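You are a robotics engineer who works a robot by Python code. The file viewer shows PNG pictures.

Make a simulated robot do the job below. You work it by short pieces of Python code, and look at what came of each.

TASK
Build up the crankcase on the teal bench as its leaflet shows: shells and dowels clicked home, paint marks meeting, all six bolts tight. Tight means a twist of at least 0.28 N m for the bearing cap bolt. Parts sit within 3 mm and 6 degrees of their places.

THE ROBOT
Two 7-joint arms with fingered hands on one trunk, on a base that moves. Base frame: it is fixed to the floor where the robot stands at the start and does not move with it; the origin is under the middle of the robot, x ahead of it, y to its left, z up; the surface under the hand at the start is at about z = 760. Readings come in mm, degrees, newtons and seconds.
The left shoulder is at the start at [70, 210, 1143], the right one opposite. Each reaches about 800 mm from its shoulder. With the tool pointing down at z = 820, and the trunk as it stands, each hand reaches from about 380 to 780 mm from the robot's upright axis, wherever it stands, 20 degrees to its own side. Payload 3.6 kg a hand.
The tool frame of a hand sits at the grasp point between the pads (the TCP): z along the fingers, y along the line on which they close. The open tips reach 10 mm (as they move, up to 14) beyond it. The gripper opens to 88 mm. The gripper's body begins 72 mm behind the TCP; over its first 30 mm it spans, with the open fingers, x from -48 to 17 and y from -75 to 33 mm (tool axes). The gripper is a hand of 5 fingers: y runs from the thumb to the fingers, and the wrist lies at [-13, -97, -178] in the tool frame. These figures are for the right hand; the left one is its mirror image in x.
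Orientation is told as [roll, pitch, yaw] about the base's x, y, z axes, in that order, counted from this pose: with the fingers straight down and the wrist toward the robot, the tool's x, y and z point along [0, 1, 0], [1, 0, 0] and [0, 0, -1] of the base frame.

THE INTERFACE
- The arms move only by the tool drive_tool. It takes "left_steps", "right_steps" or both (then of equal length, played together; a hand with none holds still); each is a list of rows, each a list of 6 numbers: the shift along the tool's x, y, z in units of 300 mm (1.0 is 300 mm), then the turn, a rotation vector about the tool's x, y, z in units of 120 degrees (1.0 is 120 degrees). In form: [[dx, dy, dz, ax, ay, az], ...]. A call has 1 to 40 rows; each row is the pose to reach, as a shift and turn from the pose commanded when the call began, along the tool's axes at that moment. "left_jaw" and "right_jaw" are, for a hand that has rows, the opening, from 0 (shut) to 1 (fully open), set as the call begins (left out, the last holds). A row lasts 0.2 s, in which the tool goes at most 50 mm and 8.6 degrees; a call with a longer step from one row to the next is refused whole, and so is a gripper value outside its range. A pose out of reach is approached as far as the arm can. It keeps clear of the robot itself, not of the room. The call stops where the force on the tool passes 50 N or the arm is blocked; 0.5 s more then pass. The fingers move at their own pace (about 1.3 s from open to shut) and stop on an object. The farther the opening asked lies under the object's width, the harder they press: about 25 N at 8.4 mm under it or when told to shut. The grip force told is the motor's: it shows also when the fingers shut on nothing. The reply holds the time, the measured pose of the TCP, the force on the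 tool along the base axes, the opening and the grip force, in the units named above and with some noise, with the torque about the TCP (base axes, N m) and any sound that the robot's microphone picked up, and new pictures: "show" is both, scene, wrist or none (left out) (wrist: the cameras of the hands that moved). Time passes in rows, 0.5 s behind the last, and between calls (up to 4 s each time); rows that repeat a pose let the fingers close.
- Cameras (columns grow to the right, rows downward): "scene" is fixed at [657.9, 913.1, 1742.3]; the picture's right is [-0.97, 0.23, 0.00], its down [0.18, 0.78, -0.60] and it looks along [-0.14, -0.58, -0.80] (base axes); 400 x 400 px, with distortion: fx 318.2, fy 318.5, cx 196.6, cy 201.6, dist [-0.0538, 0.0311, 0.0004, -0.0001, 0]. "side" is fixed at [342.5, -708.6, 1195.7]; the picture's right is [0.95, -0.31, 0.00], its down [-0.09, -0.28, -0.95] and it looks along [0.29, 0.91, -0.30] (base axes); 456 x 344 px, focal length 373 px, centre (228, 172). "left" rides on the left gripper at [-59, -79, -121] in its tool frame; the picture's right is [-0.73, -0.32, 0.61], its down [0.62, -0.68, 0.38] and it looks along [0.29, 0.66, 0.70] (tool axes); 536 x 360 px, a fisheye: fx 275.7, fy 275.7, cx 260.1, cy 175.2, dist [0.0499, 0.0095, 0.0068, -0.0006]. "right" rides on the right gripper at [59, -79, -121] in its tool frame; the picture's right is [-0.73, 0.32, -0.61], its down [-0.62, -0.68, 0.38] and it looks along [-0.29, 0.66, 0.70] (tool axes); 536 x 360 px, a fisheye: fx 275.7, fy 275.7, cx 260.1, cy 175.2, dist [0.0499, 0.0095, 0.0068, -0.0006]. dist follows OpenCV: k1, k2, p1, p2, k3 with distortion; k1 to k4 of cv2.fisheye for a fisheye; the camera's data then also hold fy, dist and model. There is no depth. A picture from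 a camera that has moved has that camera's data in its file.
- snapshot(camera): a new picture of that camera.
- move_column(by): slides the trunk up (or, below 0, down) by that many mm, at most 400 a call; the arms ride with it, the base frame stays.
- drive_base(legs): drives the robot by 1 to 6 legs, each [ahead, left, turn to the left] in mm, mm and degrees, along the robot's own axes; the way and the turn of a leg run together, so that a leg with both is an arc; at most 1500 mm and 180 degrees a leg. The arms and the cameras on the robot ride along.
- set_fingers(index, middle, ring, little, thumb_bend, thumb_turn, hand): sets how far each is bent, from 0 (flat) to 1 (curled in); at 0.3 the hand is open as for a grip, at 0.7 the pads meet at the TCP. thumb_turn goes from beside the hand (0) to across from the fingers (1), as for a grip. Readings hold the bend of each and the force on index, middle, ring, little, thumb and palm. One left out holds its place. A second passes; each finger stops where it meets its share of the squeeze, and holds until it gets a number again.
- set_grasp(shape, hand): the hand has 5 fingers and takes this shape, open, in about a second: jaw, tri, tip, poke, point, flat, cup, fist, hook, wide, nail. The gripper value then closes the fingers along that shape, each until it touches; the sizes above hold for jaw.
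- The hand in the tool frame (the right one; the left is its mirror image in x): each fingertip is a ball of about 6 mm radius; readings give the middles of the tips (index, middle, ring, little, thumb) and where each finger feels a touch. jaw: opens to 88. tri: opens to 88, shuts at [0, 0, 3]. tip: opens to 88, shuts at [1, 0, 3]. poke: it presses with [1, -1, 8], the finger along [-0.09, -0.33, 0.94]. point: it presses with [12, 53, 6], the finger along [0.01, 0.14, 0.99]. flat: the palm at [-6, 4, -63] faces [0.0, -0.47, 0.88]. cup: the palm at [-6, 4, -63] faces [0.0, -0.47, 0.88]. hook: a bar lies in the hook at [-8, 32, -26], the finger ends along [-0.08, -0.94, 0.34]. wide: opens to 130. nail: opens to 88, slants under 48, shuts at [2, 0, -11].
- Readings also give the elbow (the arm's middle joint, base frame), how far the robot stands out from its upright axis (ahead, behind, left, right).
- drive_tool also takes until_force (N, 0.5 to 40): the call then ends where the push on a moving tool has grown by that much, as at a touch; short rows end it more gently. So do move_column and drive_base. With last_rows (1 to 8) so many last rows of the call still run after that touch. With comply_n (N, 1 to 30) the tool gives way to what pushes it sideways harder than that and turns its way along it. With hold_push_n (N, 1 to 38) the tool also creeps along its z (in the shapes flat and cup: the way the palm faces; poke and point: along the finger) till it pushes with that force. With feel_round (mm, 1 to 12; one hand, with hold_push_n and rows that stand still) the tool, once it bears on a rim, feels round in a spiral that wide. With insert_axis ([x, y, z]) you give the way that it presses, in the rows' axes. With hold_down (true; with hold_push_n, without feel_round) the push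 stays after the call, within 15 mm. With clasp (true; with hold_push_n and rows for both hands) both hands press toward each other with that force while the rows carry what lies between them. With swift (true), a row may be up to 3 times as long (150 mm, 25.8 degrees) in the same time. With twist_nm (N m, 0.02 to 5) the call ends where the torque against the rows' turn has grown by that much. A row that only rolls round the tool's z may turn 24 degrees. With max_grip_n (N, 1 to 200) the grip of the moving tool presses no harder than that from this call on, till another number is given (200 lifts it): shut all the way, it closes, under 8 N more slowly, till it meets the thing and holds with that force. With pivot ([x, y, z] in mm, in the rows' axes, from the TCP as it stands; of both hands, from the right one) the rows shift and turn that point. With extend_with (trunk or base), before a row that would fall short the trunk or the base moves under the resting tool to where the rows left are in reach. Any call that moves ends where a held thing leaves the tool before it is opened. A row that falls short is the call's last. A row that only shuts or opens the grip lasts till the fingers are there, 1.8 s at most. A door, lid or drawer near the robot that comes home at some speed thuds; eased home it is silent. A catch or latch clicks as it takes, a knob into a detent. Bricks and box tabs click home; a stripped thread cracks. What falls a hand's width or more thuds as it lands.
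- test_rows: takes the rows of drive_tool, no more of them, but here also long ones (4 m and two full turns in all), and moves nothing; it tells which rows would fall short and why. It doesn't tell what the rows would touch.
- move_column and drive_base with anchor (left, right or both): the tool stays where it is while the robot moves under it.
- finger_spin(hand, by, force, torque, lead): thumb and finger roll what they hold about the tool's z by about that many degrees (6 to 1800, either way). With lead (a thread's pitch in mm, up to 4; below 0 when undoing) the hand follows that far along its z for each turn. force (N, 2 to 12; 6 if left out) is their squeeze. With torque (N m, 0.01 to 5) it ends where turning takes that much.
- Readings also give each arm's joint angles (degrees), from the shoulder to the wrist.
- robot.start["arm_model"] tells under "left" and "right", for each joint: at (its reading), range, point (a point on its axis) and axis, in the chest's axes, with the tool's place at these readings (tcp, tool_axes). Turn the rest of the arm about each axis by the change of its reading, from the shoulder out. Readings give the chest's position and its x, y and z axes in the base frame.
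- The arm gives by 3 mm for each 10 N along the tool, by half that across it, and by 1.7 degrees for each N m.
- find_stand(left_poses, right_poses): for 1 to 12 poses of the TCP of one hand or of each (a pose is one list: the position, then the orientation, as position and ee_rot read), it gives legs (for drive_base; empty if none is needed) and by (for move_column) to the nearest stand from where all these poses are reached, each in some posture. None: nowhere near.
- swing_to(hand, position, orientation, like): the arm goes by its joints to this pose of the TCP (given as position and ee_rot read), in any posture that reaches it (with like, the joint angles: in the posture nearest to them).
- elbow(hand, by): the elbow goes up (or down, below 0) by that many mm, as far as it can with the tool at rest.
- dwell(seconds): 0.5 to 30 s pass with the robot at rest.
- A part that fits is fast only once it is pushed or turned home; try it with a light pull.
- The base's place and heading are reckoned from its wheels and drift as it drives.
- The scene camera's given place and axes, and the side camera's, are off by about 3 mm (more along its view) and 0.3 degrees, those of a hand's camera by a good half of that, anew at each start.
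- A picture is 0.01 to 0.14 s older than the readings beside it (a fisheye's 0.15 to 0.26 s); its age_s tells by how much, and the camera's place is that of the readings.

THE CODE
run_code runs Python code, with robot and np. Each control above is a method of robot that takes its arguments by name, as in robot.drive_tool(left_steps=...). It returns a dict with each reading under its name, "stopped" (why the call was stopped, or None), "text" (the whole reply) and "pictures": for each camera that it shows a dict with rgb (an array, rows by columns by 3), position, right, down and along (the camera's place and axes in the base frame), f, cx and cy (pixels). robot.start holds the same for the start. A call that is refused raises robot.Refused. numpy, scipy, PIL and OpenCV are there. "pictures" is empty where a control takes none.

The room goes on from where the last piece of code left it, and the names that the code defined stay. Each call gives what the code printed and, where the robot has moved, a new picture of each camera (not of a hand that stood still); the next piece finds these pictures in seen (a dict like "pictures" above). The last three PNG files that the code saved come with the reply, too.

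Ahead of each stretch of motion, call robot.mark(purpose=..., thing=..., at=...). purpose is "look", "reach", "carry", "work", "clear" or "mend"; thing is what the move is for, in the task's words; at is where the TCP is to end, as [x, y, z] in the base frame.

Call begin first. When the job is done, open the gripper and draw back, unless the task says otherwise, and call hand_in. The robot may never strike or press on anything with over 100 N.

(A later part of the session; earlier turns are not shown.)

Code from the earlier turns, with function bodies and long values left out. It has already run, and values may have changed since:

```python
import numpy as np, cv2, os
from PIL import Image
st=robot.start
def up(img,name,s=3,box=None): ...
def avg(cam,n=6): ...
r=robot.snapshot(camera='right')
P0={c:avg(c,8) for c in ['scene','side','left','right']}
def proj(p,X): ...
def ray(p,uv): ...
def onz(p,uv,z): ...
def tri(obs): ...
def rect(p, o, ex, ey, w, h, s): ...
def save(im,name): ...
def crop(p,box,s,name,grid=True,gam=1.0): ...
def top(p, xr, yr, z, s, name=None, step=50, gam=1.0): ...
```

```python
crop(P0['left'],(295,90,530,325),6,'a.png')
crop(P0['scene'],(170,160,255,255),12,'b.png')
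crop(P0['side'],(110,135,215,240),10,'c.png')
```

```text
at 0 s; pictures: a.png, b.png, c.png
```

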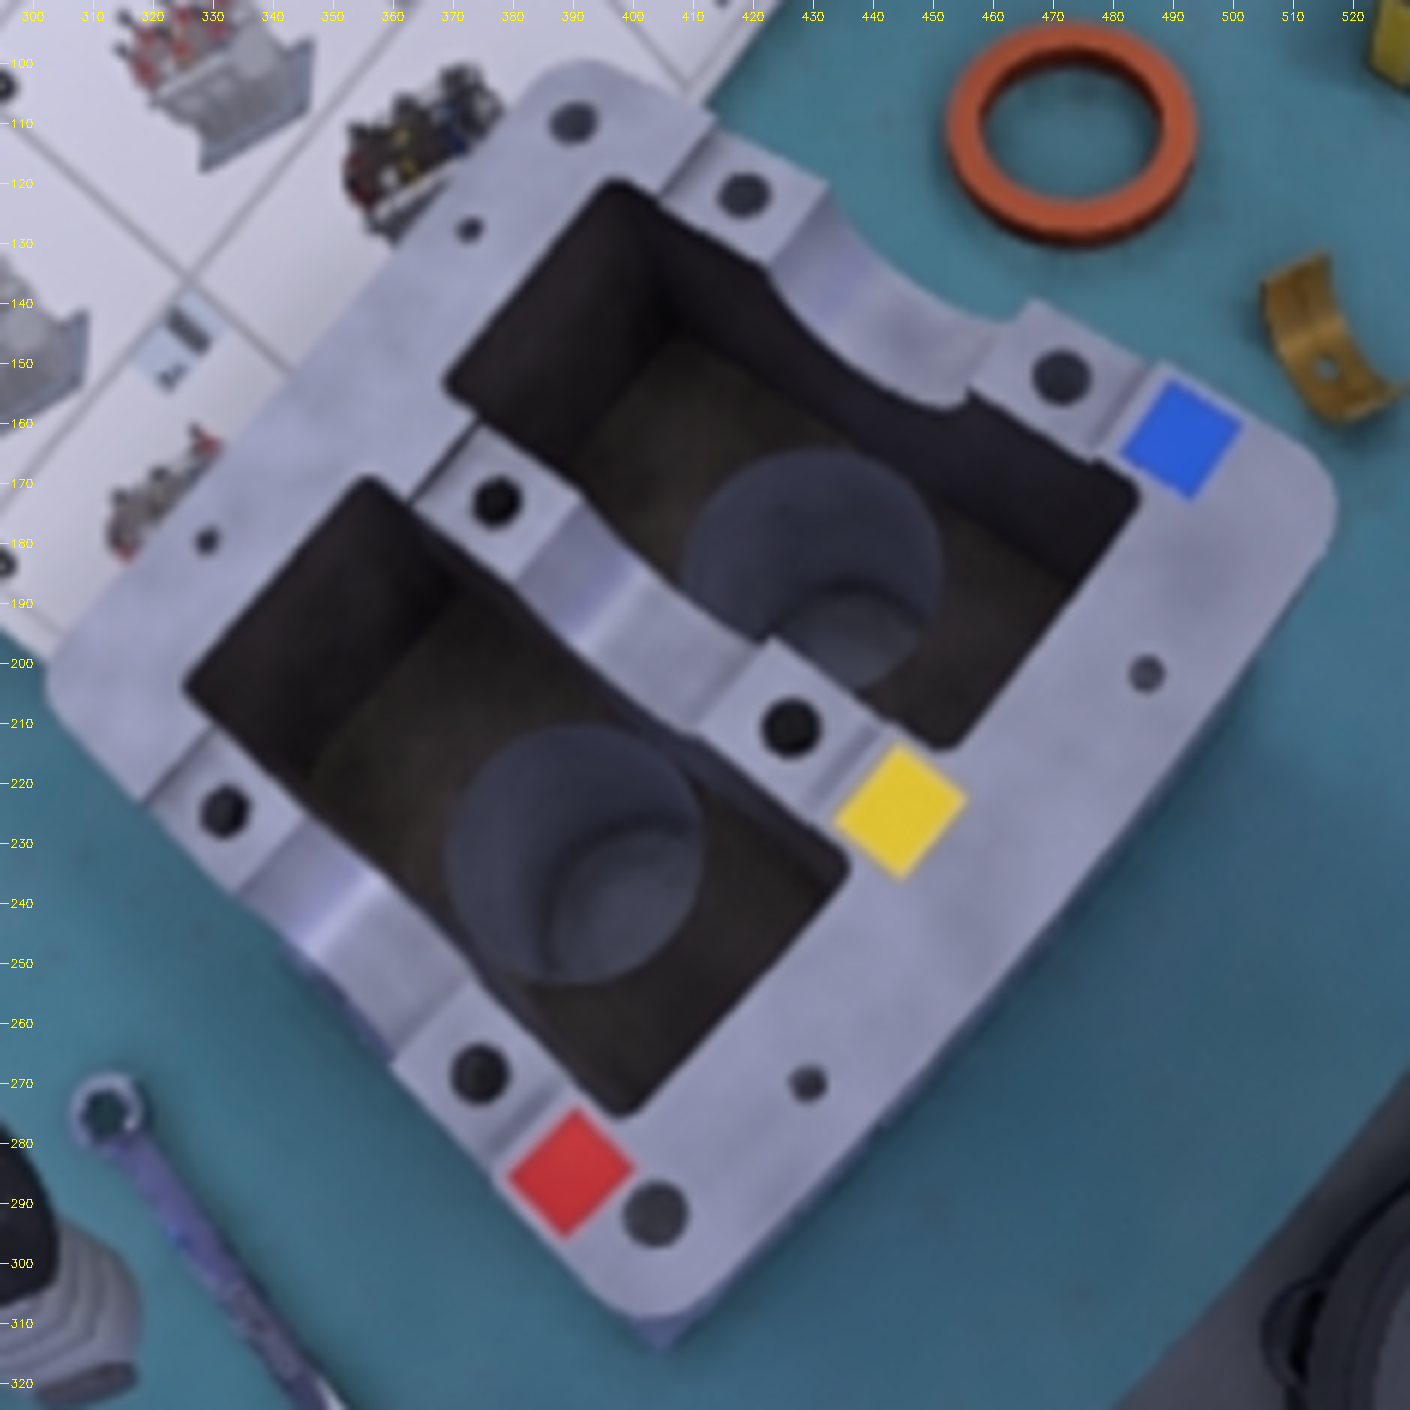

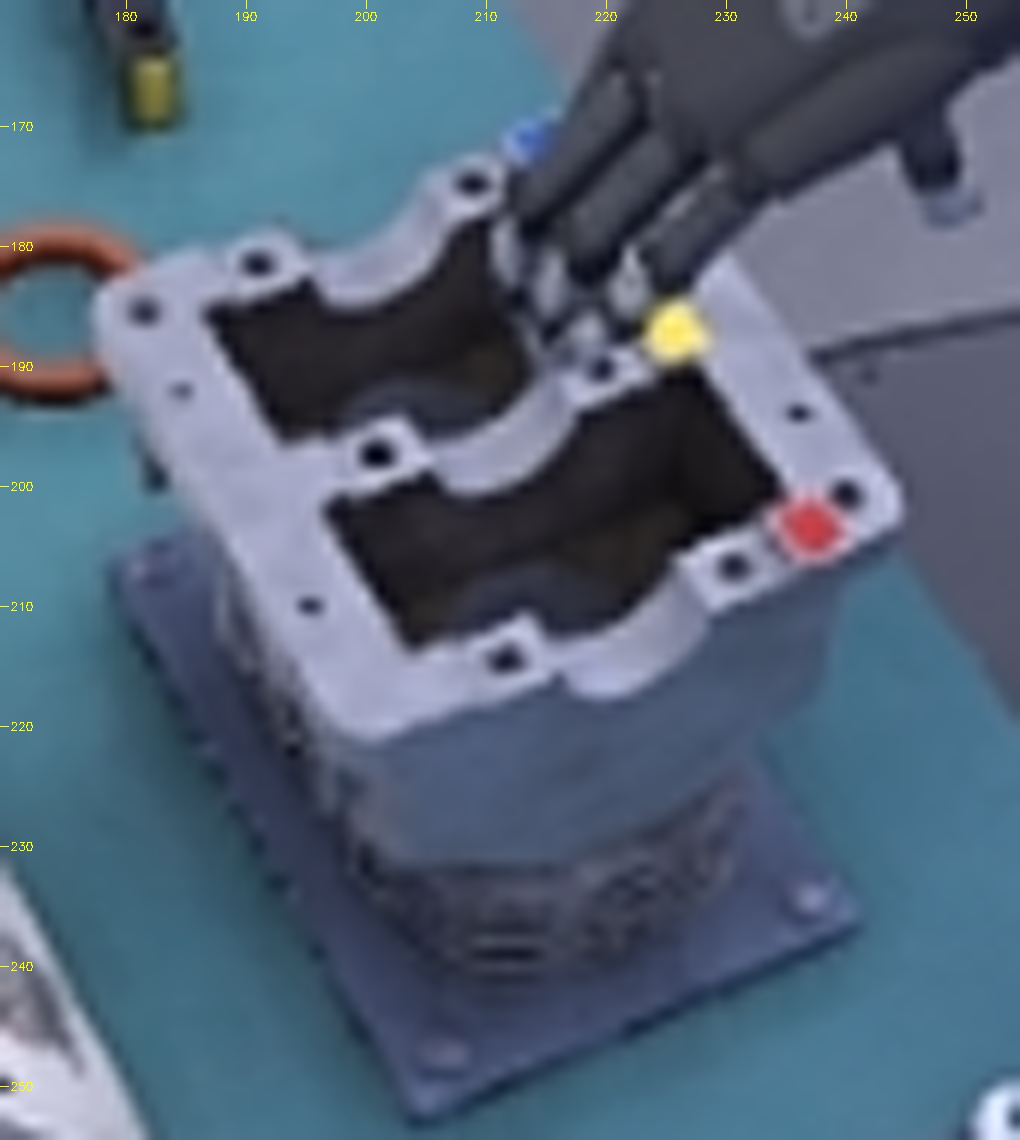

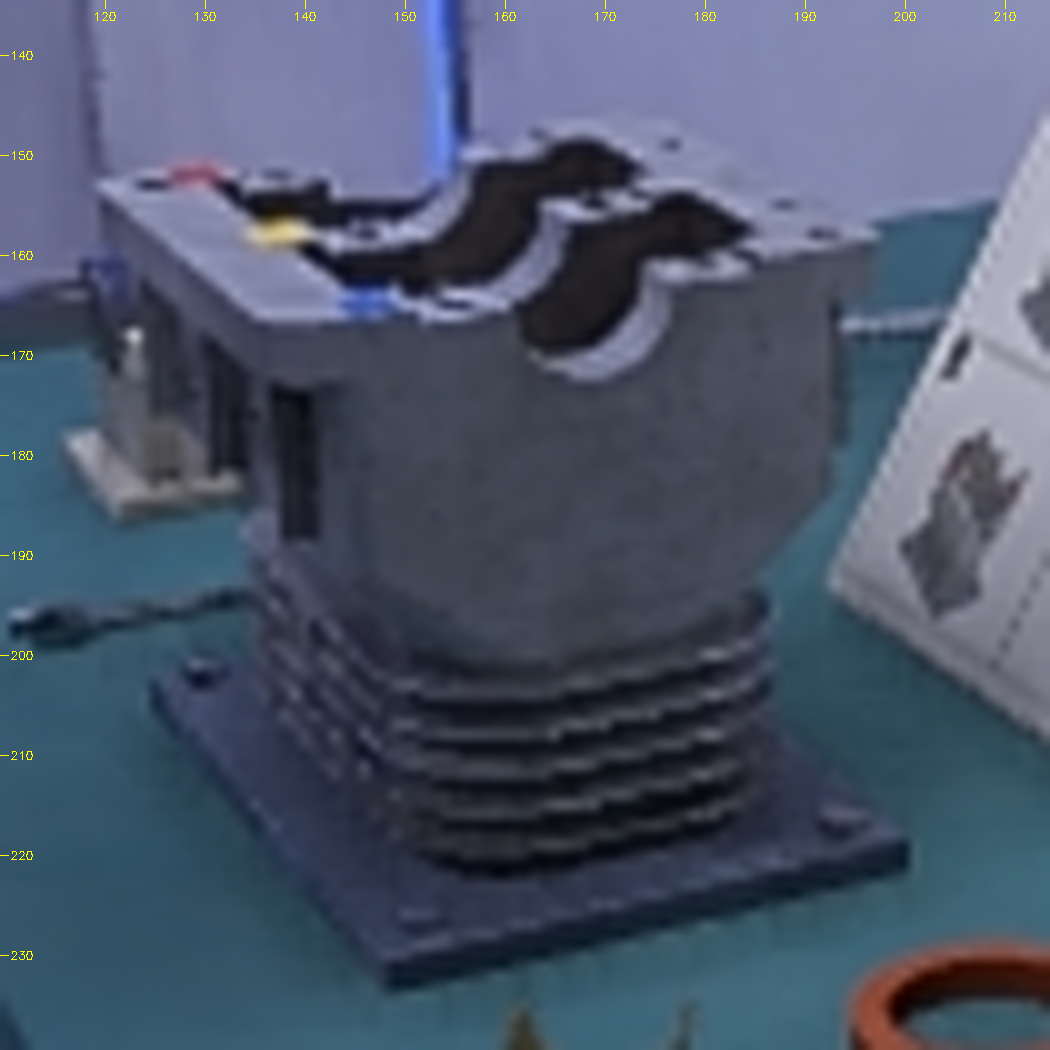

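```python
def px(box,s,X,Y): return np.array([box[0]+X/s-.5,box[1]+Y/s-.5])
L=lambda X,Y:(P0['left'],px((295,90),6,X,Y))
S=lambda X,Y:(P0['scene'],px((170,160),12,X,Y))
D=lambda X,Y:(P0['side'],px((110,135),10,X,Y))
F={'red':[L(571,1173),S(811,528),D(196,174)],
'yel':[L(900,811),S(677,332),D(277,231)],
'blue':[L(1181,439),D(366,302)],
'dowN':[L(656,1214),S(846,494),D(152,184)],
'dowF':[L(573,122),S(144,310),D(822,233)],
'rN':[L(480,1074),S(735,566)],
'rF':[L(225,811),S(506,659)],
'yN':[L(791,728),S(600,369),D(366,231)],
'yF':[L(497,502),S(377,454),D(596,203)],
'bN':[L(1061,378),S(472,183),D(458,303)],
'bF':[L(745,195),S(258,264)],
's1':[L(808,1083),S(798,412)],
's2':[L(207,541),S(310,605),D(672,144)],
's3':[L(470,230),S(181,390),D(785,204)],
}
FX={}
for k,o in F.items():
    X,e=tri(o);FX[k]=X;print(k,X.round(1),e, '| L+S',tri(o[:2])[0].round(1))
crop(P0['side'],(150,215,420,335),6,'a.png',gam=0.8)
crop(P0['scene'],(65,120,205,205),11,'b.png')
crop(P0['scene'],(95,235,290,385),8,'c.png')
```

```text
red [392.3 361.7 931.1] [array([-2.3,  0.3]), array([ 1. , -0.9]), array([1. , 0.8])] | L+S [393.3 360.3 924.4]
yel [408.3 288.8 931.7] [array([-3.,  1.]), array([ 0.8, -1.1]), array([0.8, 0.8])] | L+S [409.2 285.  921.8]
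blue [422.3 213.1 934. ] [array([0.3, 0.4]), array([ 0.2, -0.1])] | L+S [422.3 213.1 934. ]
dowN [379.7 353.5 931.3] [array([-2.2,  0. ]), array([ 1.1, -0.8]), array([1. , 0.8])] | L+S [380.5 351.9 924.6]
dowF [549.2 247.4 931.1] [array([-1.8,  1.7]), array([ 0.7, -1. ]), array([1. , 0.5])] | L+S [552.2 244.2 925.2]
rN [416.  365.3 921.4] [array([-0. , -0.7]), array([0.2, 0.1])] | L+S [416.  365.3 921.4]
rF [483.5 380.5 922.6] [array([0., 0.]), array([ 0., -0.])] | L+S [483.5 380.5 922.6]
yN [431.5 293.8 928.2] [array([-3.3,  0.6]), array([ 0.7, -1.1]), array([0.6, 0.9])] | L+S [432.6 290.1 918.4]
yF [497.8 308.2 927.7] [array([-2.3,  1.2]), array([ 0.8, -1. ]), array([1. , 0.7])] | L+S [500.2 305.7 920.7]
bN [447.6 219.9 927.4] [array([-2.9,  0.8]), array([ 0.9, -1. ]), array([0.9, 0.8])] | L+S [449.4 213.9 916.5]
bF [516.8 230.5 919.3] [array([-0.2,  1.4]), array([-0.3, -0.4])] | L+S [516.8 230.5 919.3]
s1 [384.2 321.2 922.9] [array([-0.1, -1.3]), array([0.4, 0.1])] | L+S [384.2 321.2 922.9]
s2 [528.  355.9 931.8] [array([-1.6,  1.2]), array([ 0.6, -0.8]), array([0.9, 0.5])] | L+S [530.3 354.6 927.2]
s3 [545.3 277.7 931.6] [array([-1.9,  1.5]), array([ 0.7, -1. ]), array([1. , 0.6])] | L+S [548.2 275.  925.7]
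at 0 s; pictures: a.png, b.png, c.png
```

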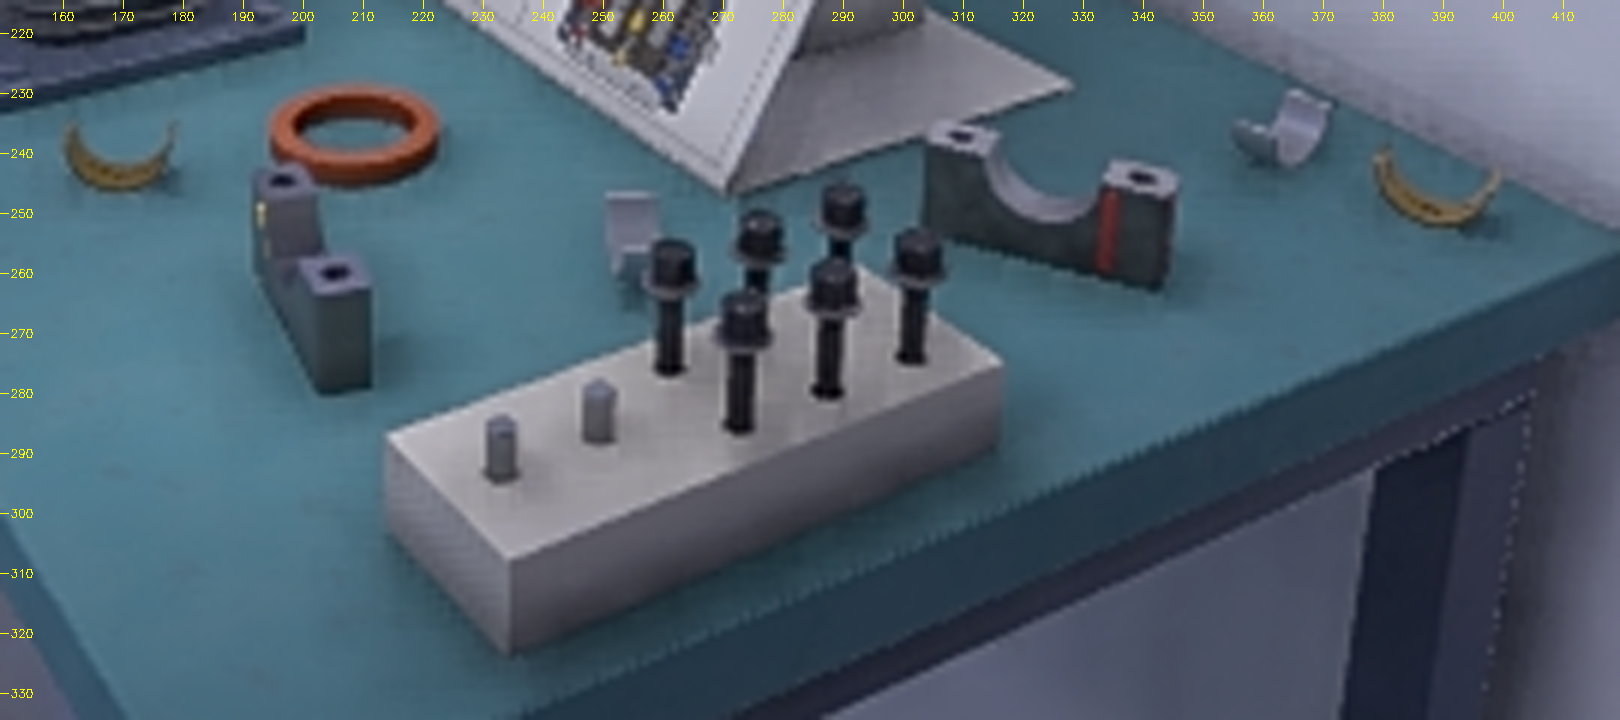

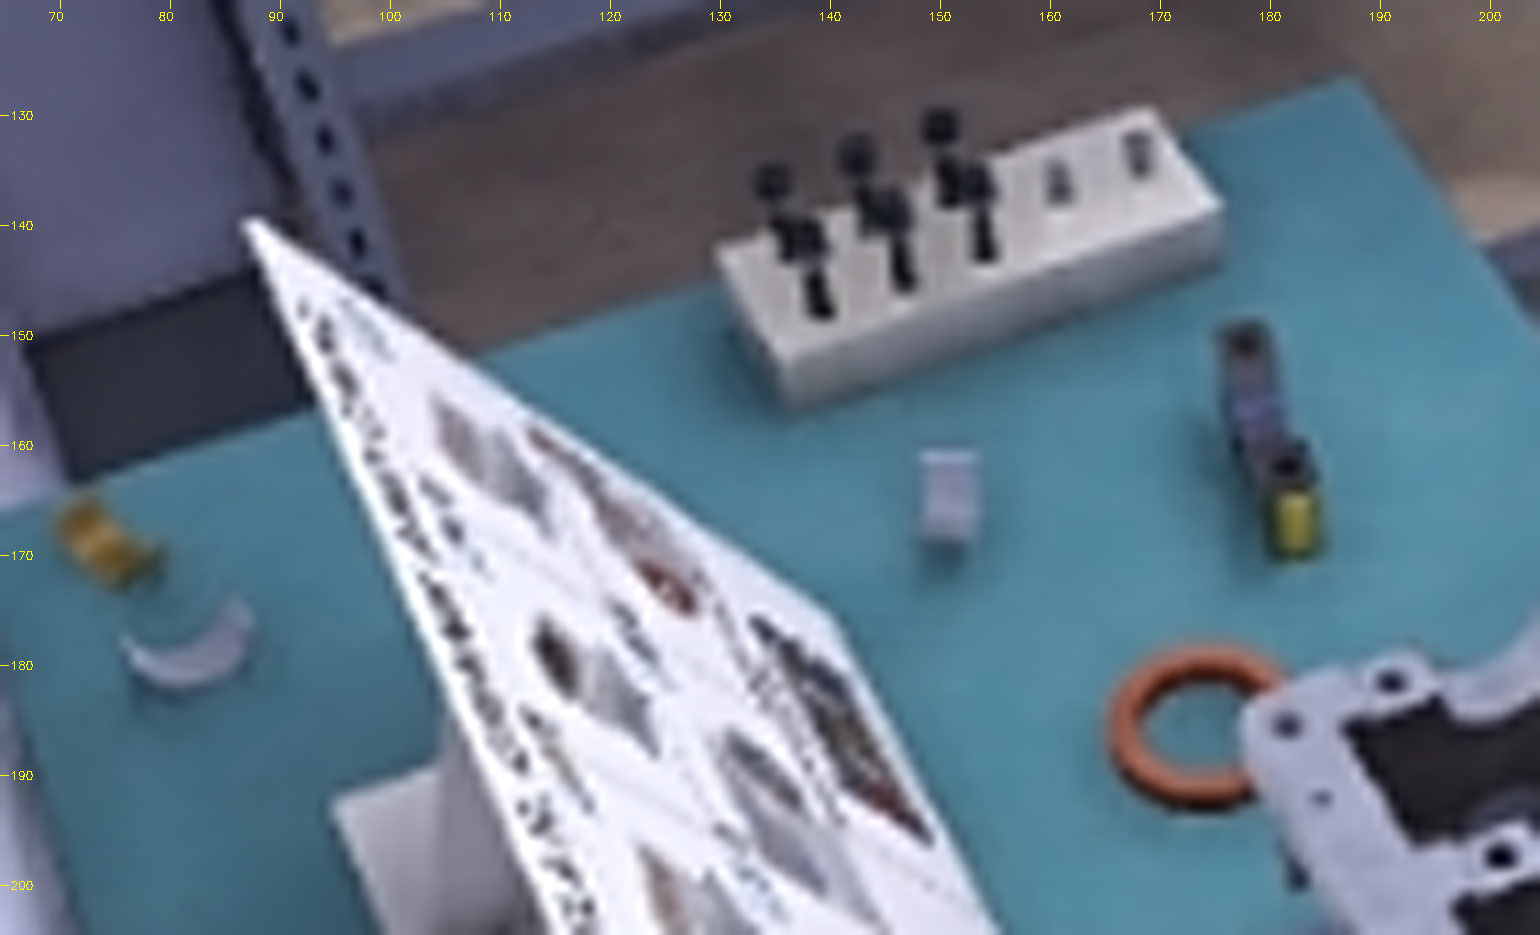

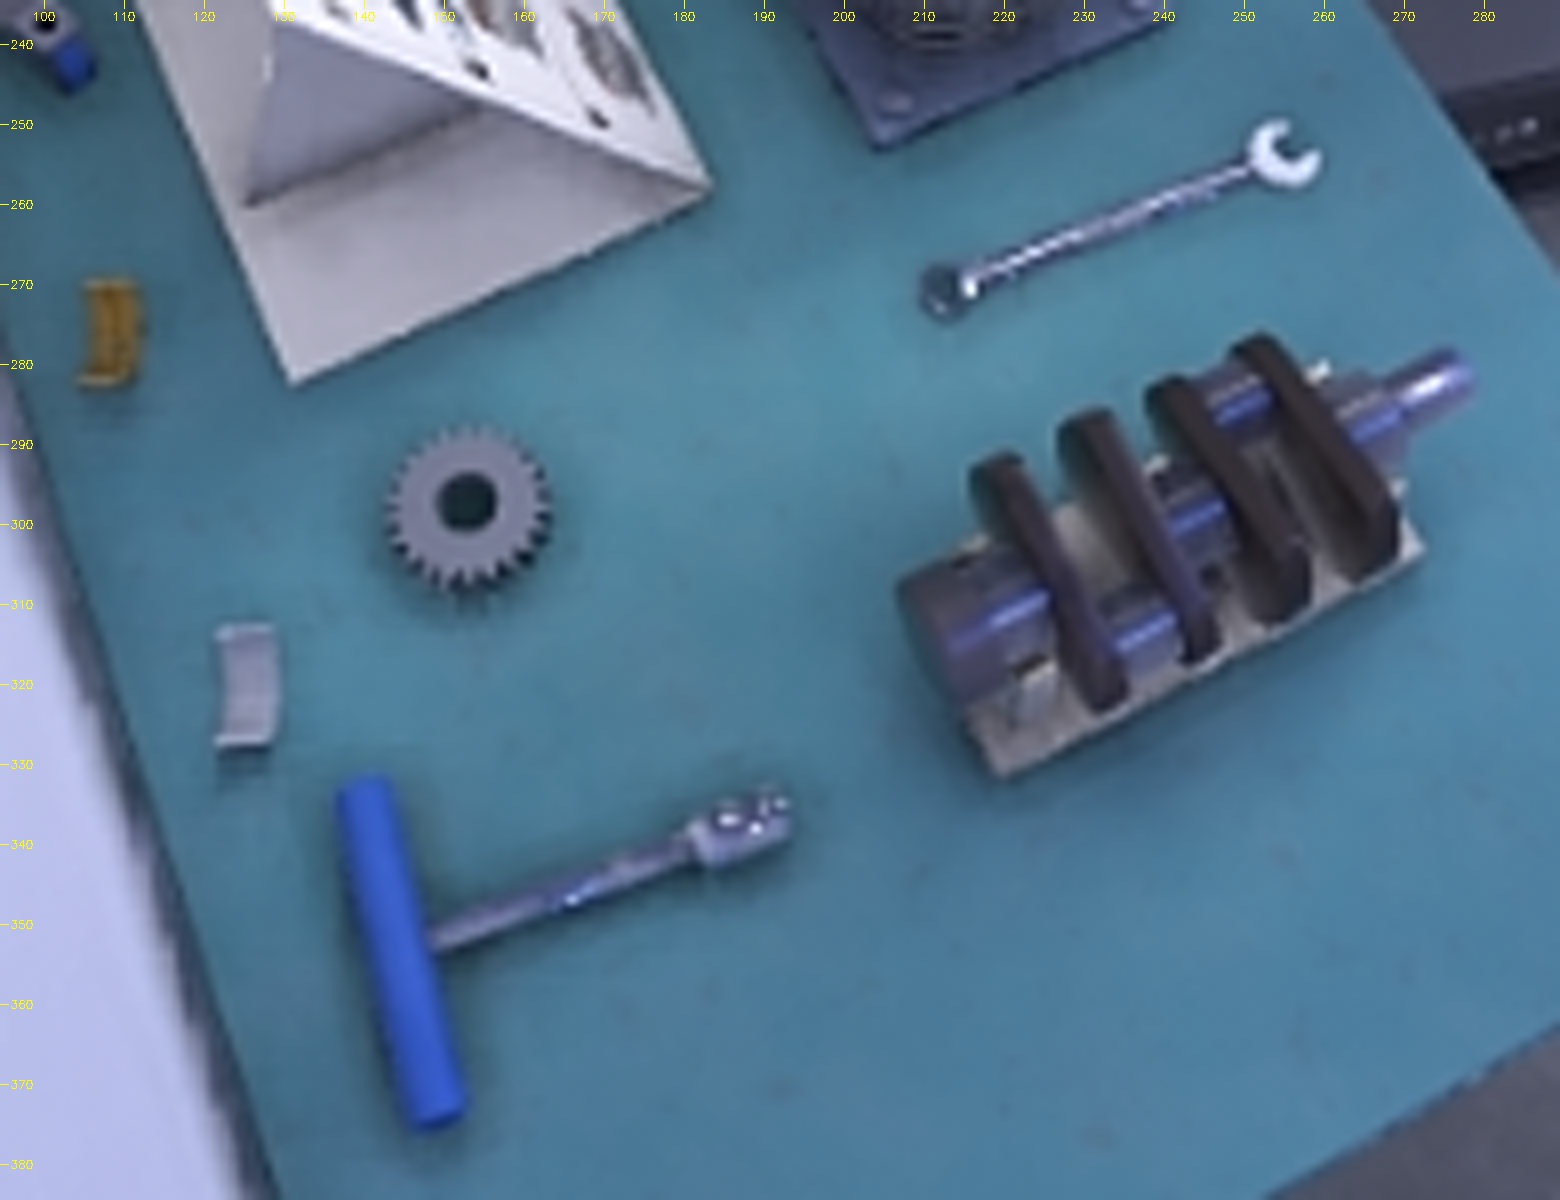

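```python
# leaflet corners
R_=lambda X,Y:(P0['right'],px((0,0),4,X,Y))
Dl=lambda X,Y:(P0['side'],px((180,100),8,X,Y))
Ll=lambda X,Y:(P0['left'],px((180,0),5,X,Y))
Sc=lambda X,Y:(P0['scene'],px((40,110),4,X,Y))
TR,e=tri([R_(885,104),Dl(1160,258),Sc(191,120)]);print(TR,e)
BR,e=tri([R_(498,742),Dl(732,1178),Ll(1366,248)]);print(BR,e)
TL,e=tri([Dl(412,86),Ll(30,550),Sc(357,507)]);print(TL,e)
BL,e=tri([Dl(102,745),Sc(576,595)]);print(BL,e)
ex=(TR-TL);W=np.linalg.norm(ex);ex/=W;ey=BR-TR;H=np.linalg.norm(ey);ey/=H;print(W,H,ex,ey)
LF=(TL,ex,ey,W,H)
def sharp(im,a=1.2,s=4):
    f=im.astype(float);return np.clip(f+a*(f-cv2.GaussianBlur(f,(0,0),s)),0,255).astype(np.uint8)
PR=avg('right',30);PL=avg('left',30)
save(sharp(rect(PR,TL+ex*120,ex,ey,W-120,H,5),1.2,6),'a.png')
save(sharp(rect(PL,TL,ex,ey,W,H,4),1.2,5),'b.png')
```

```text
[ 829.5293503    52.80441103 1020.95979785] [array([-2.3, -1.5]), array([0.9, 1. ]), array([ 0., -1.])]
[680.25480303  12.57206114 764.14763693] [array([ 0.4, -1.3]), array([-0.2,  0.1]), array([1. , 0.3])]
[ 731.29652975  461.02925472 1023.50823416] [array([0.9, 0.2]), array([-1. ,  1.3]), array([ 0.7, -0.7])]
[586.22723676 429.21763368 763.67675448] [array([ 0.8, -0.1]), array([ 0.8, -0. ])]
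419.8853469267797 299.75659864919584 [ 0.23395153 -0.97222932 -0.00606936] [-0.49798586 -0.13421673 -0.85673564]
at 0 s; pictures: a.png, b.png
```

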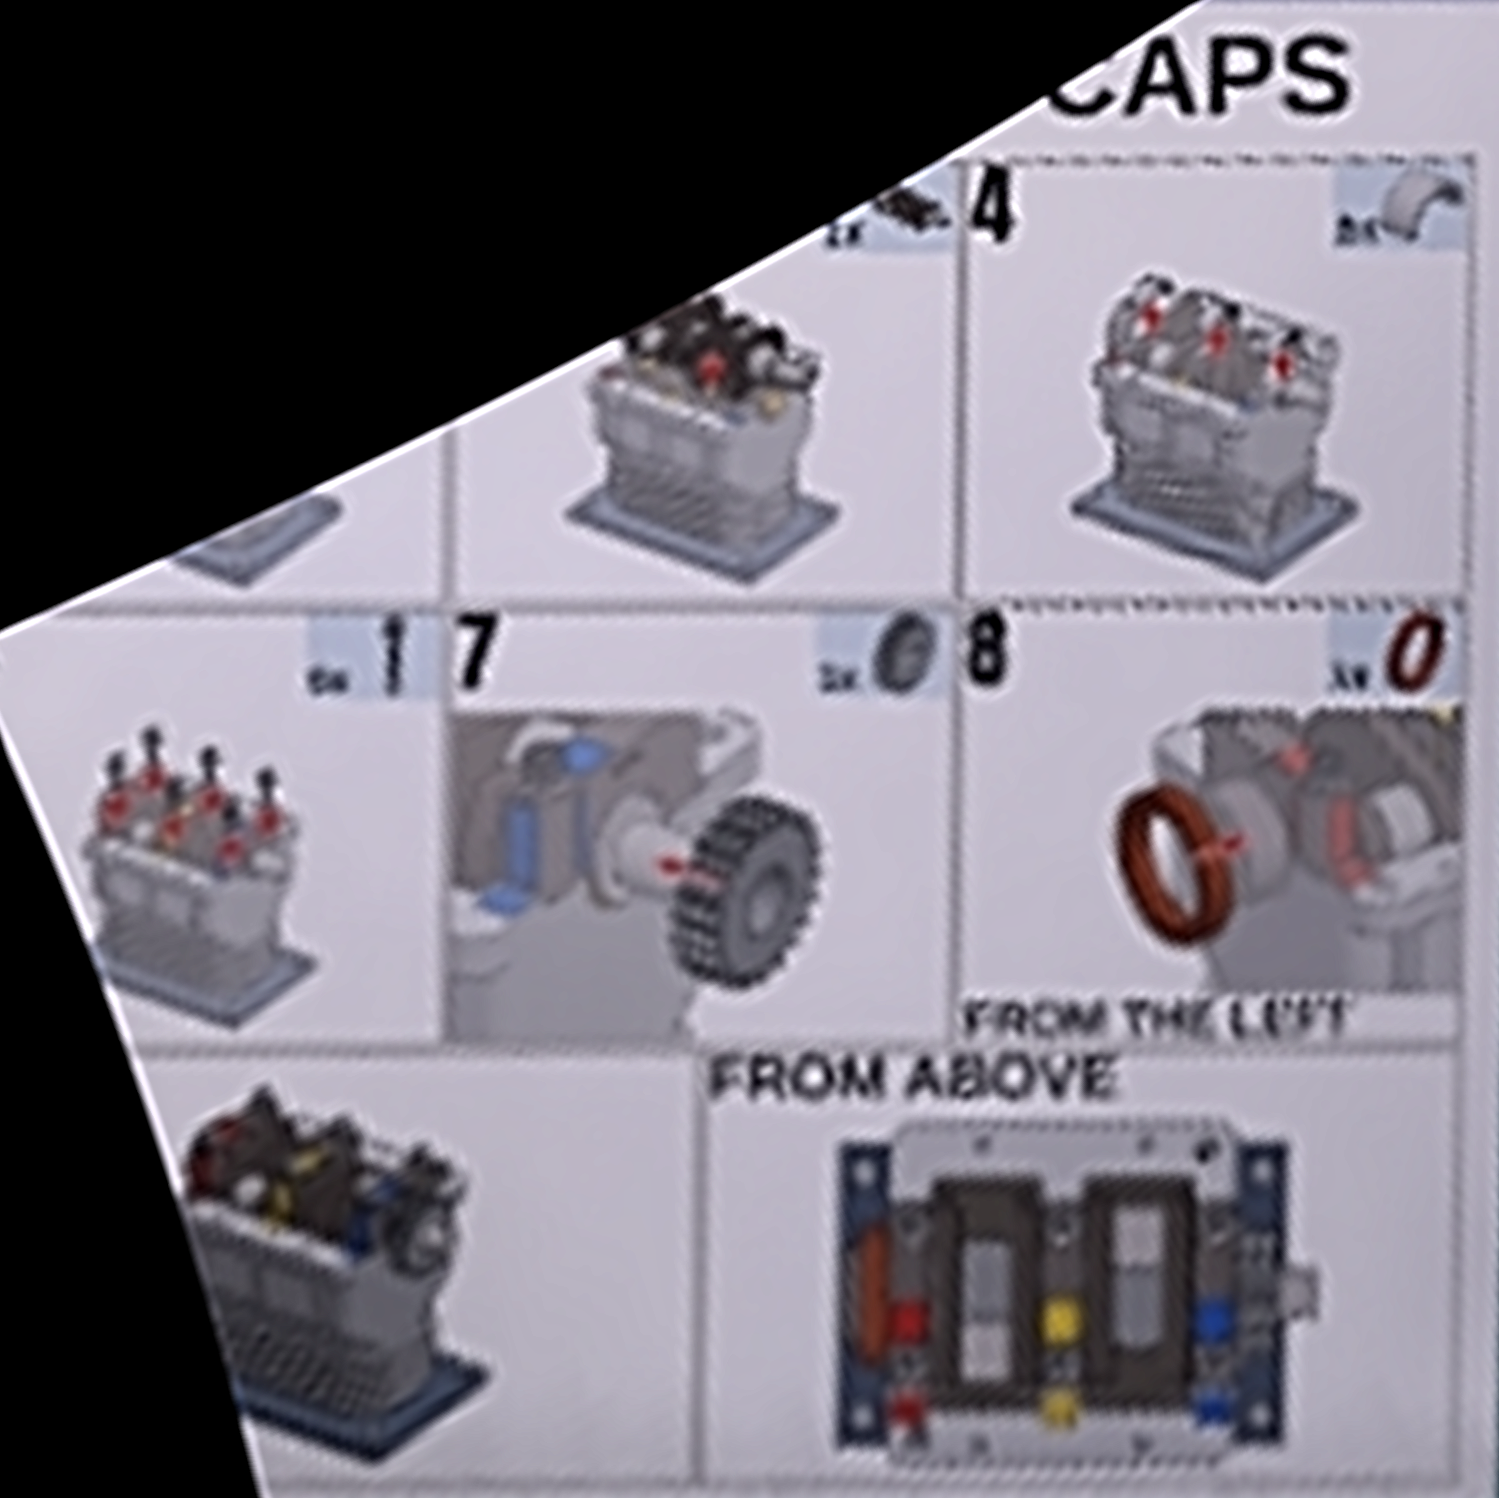

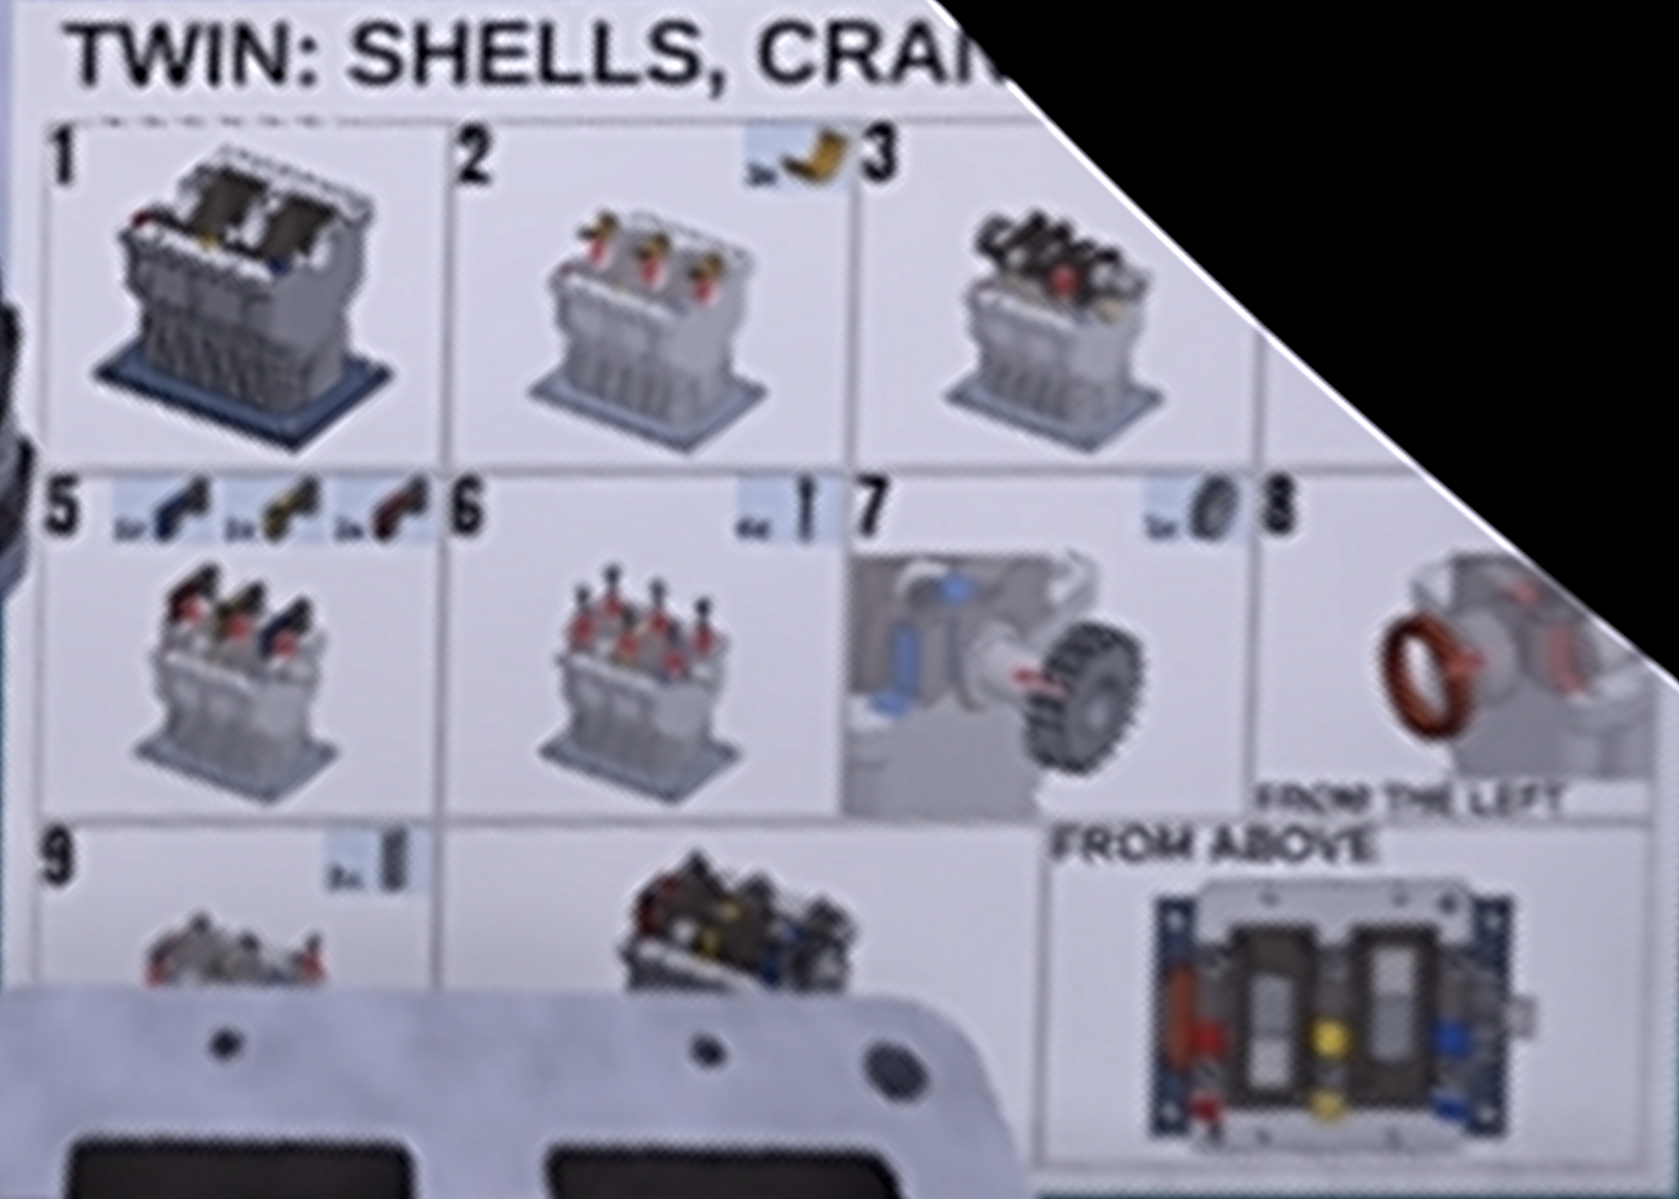

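```python
crop(P0['side'],(0,0,456,344),3,'a.png',gam=0.6)
crop(P0['scene'],(130,0,400,400),4,'b.png',gam=0.7)
crop(P0['right'],(150,150,400,360),5,'c.png',gam=0.6)
```

```text
at 0 s; pictures: a.png, b.png, c.png
```

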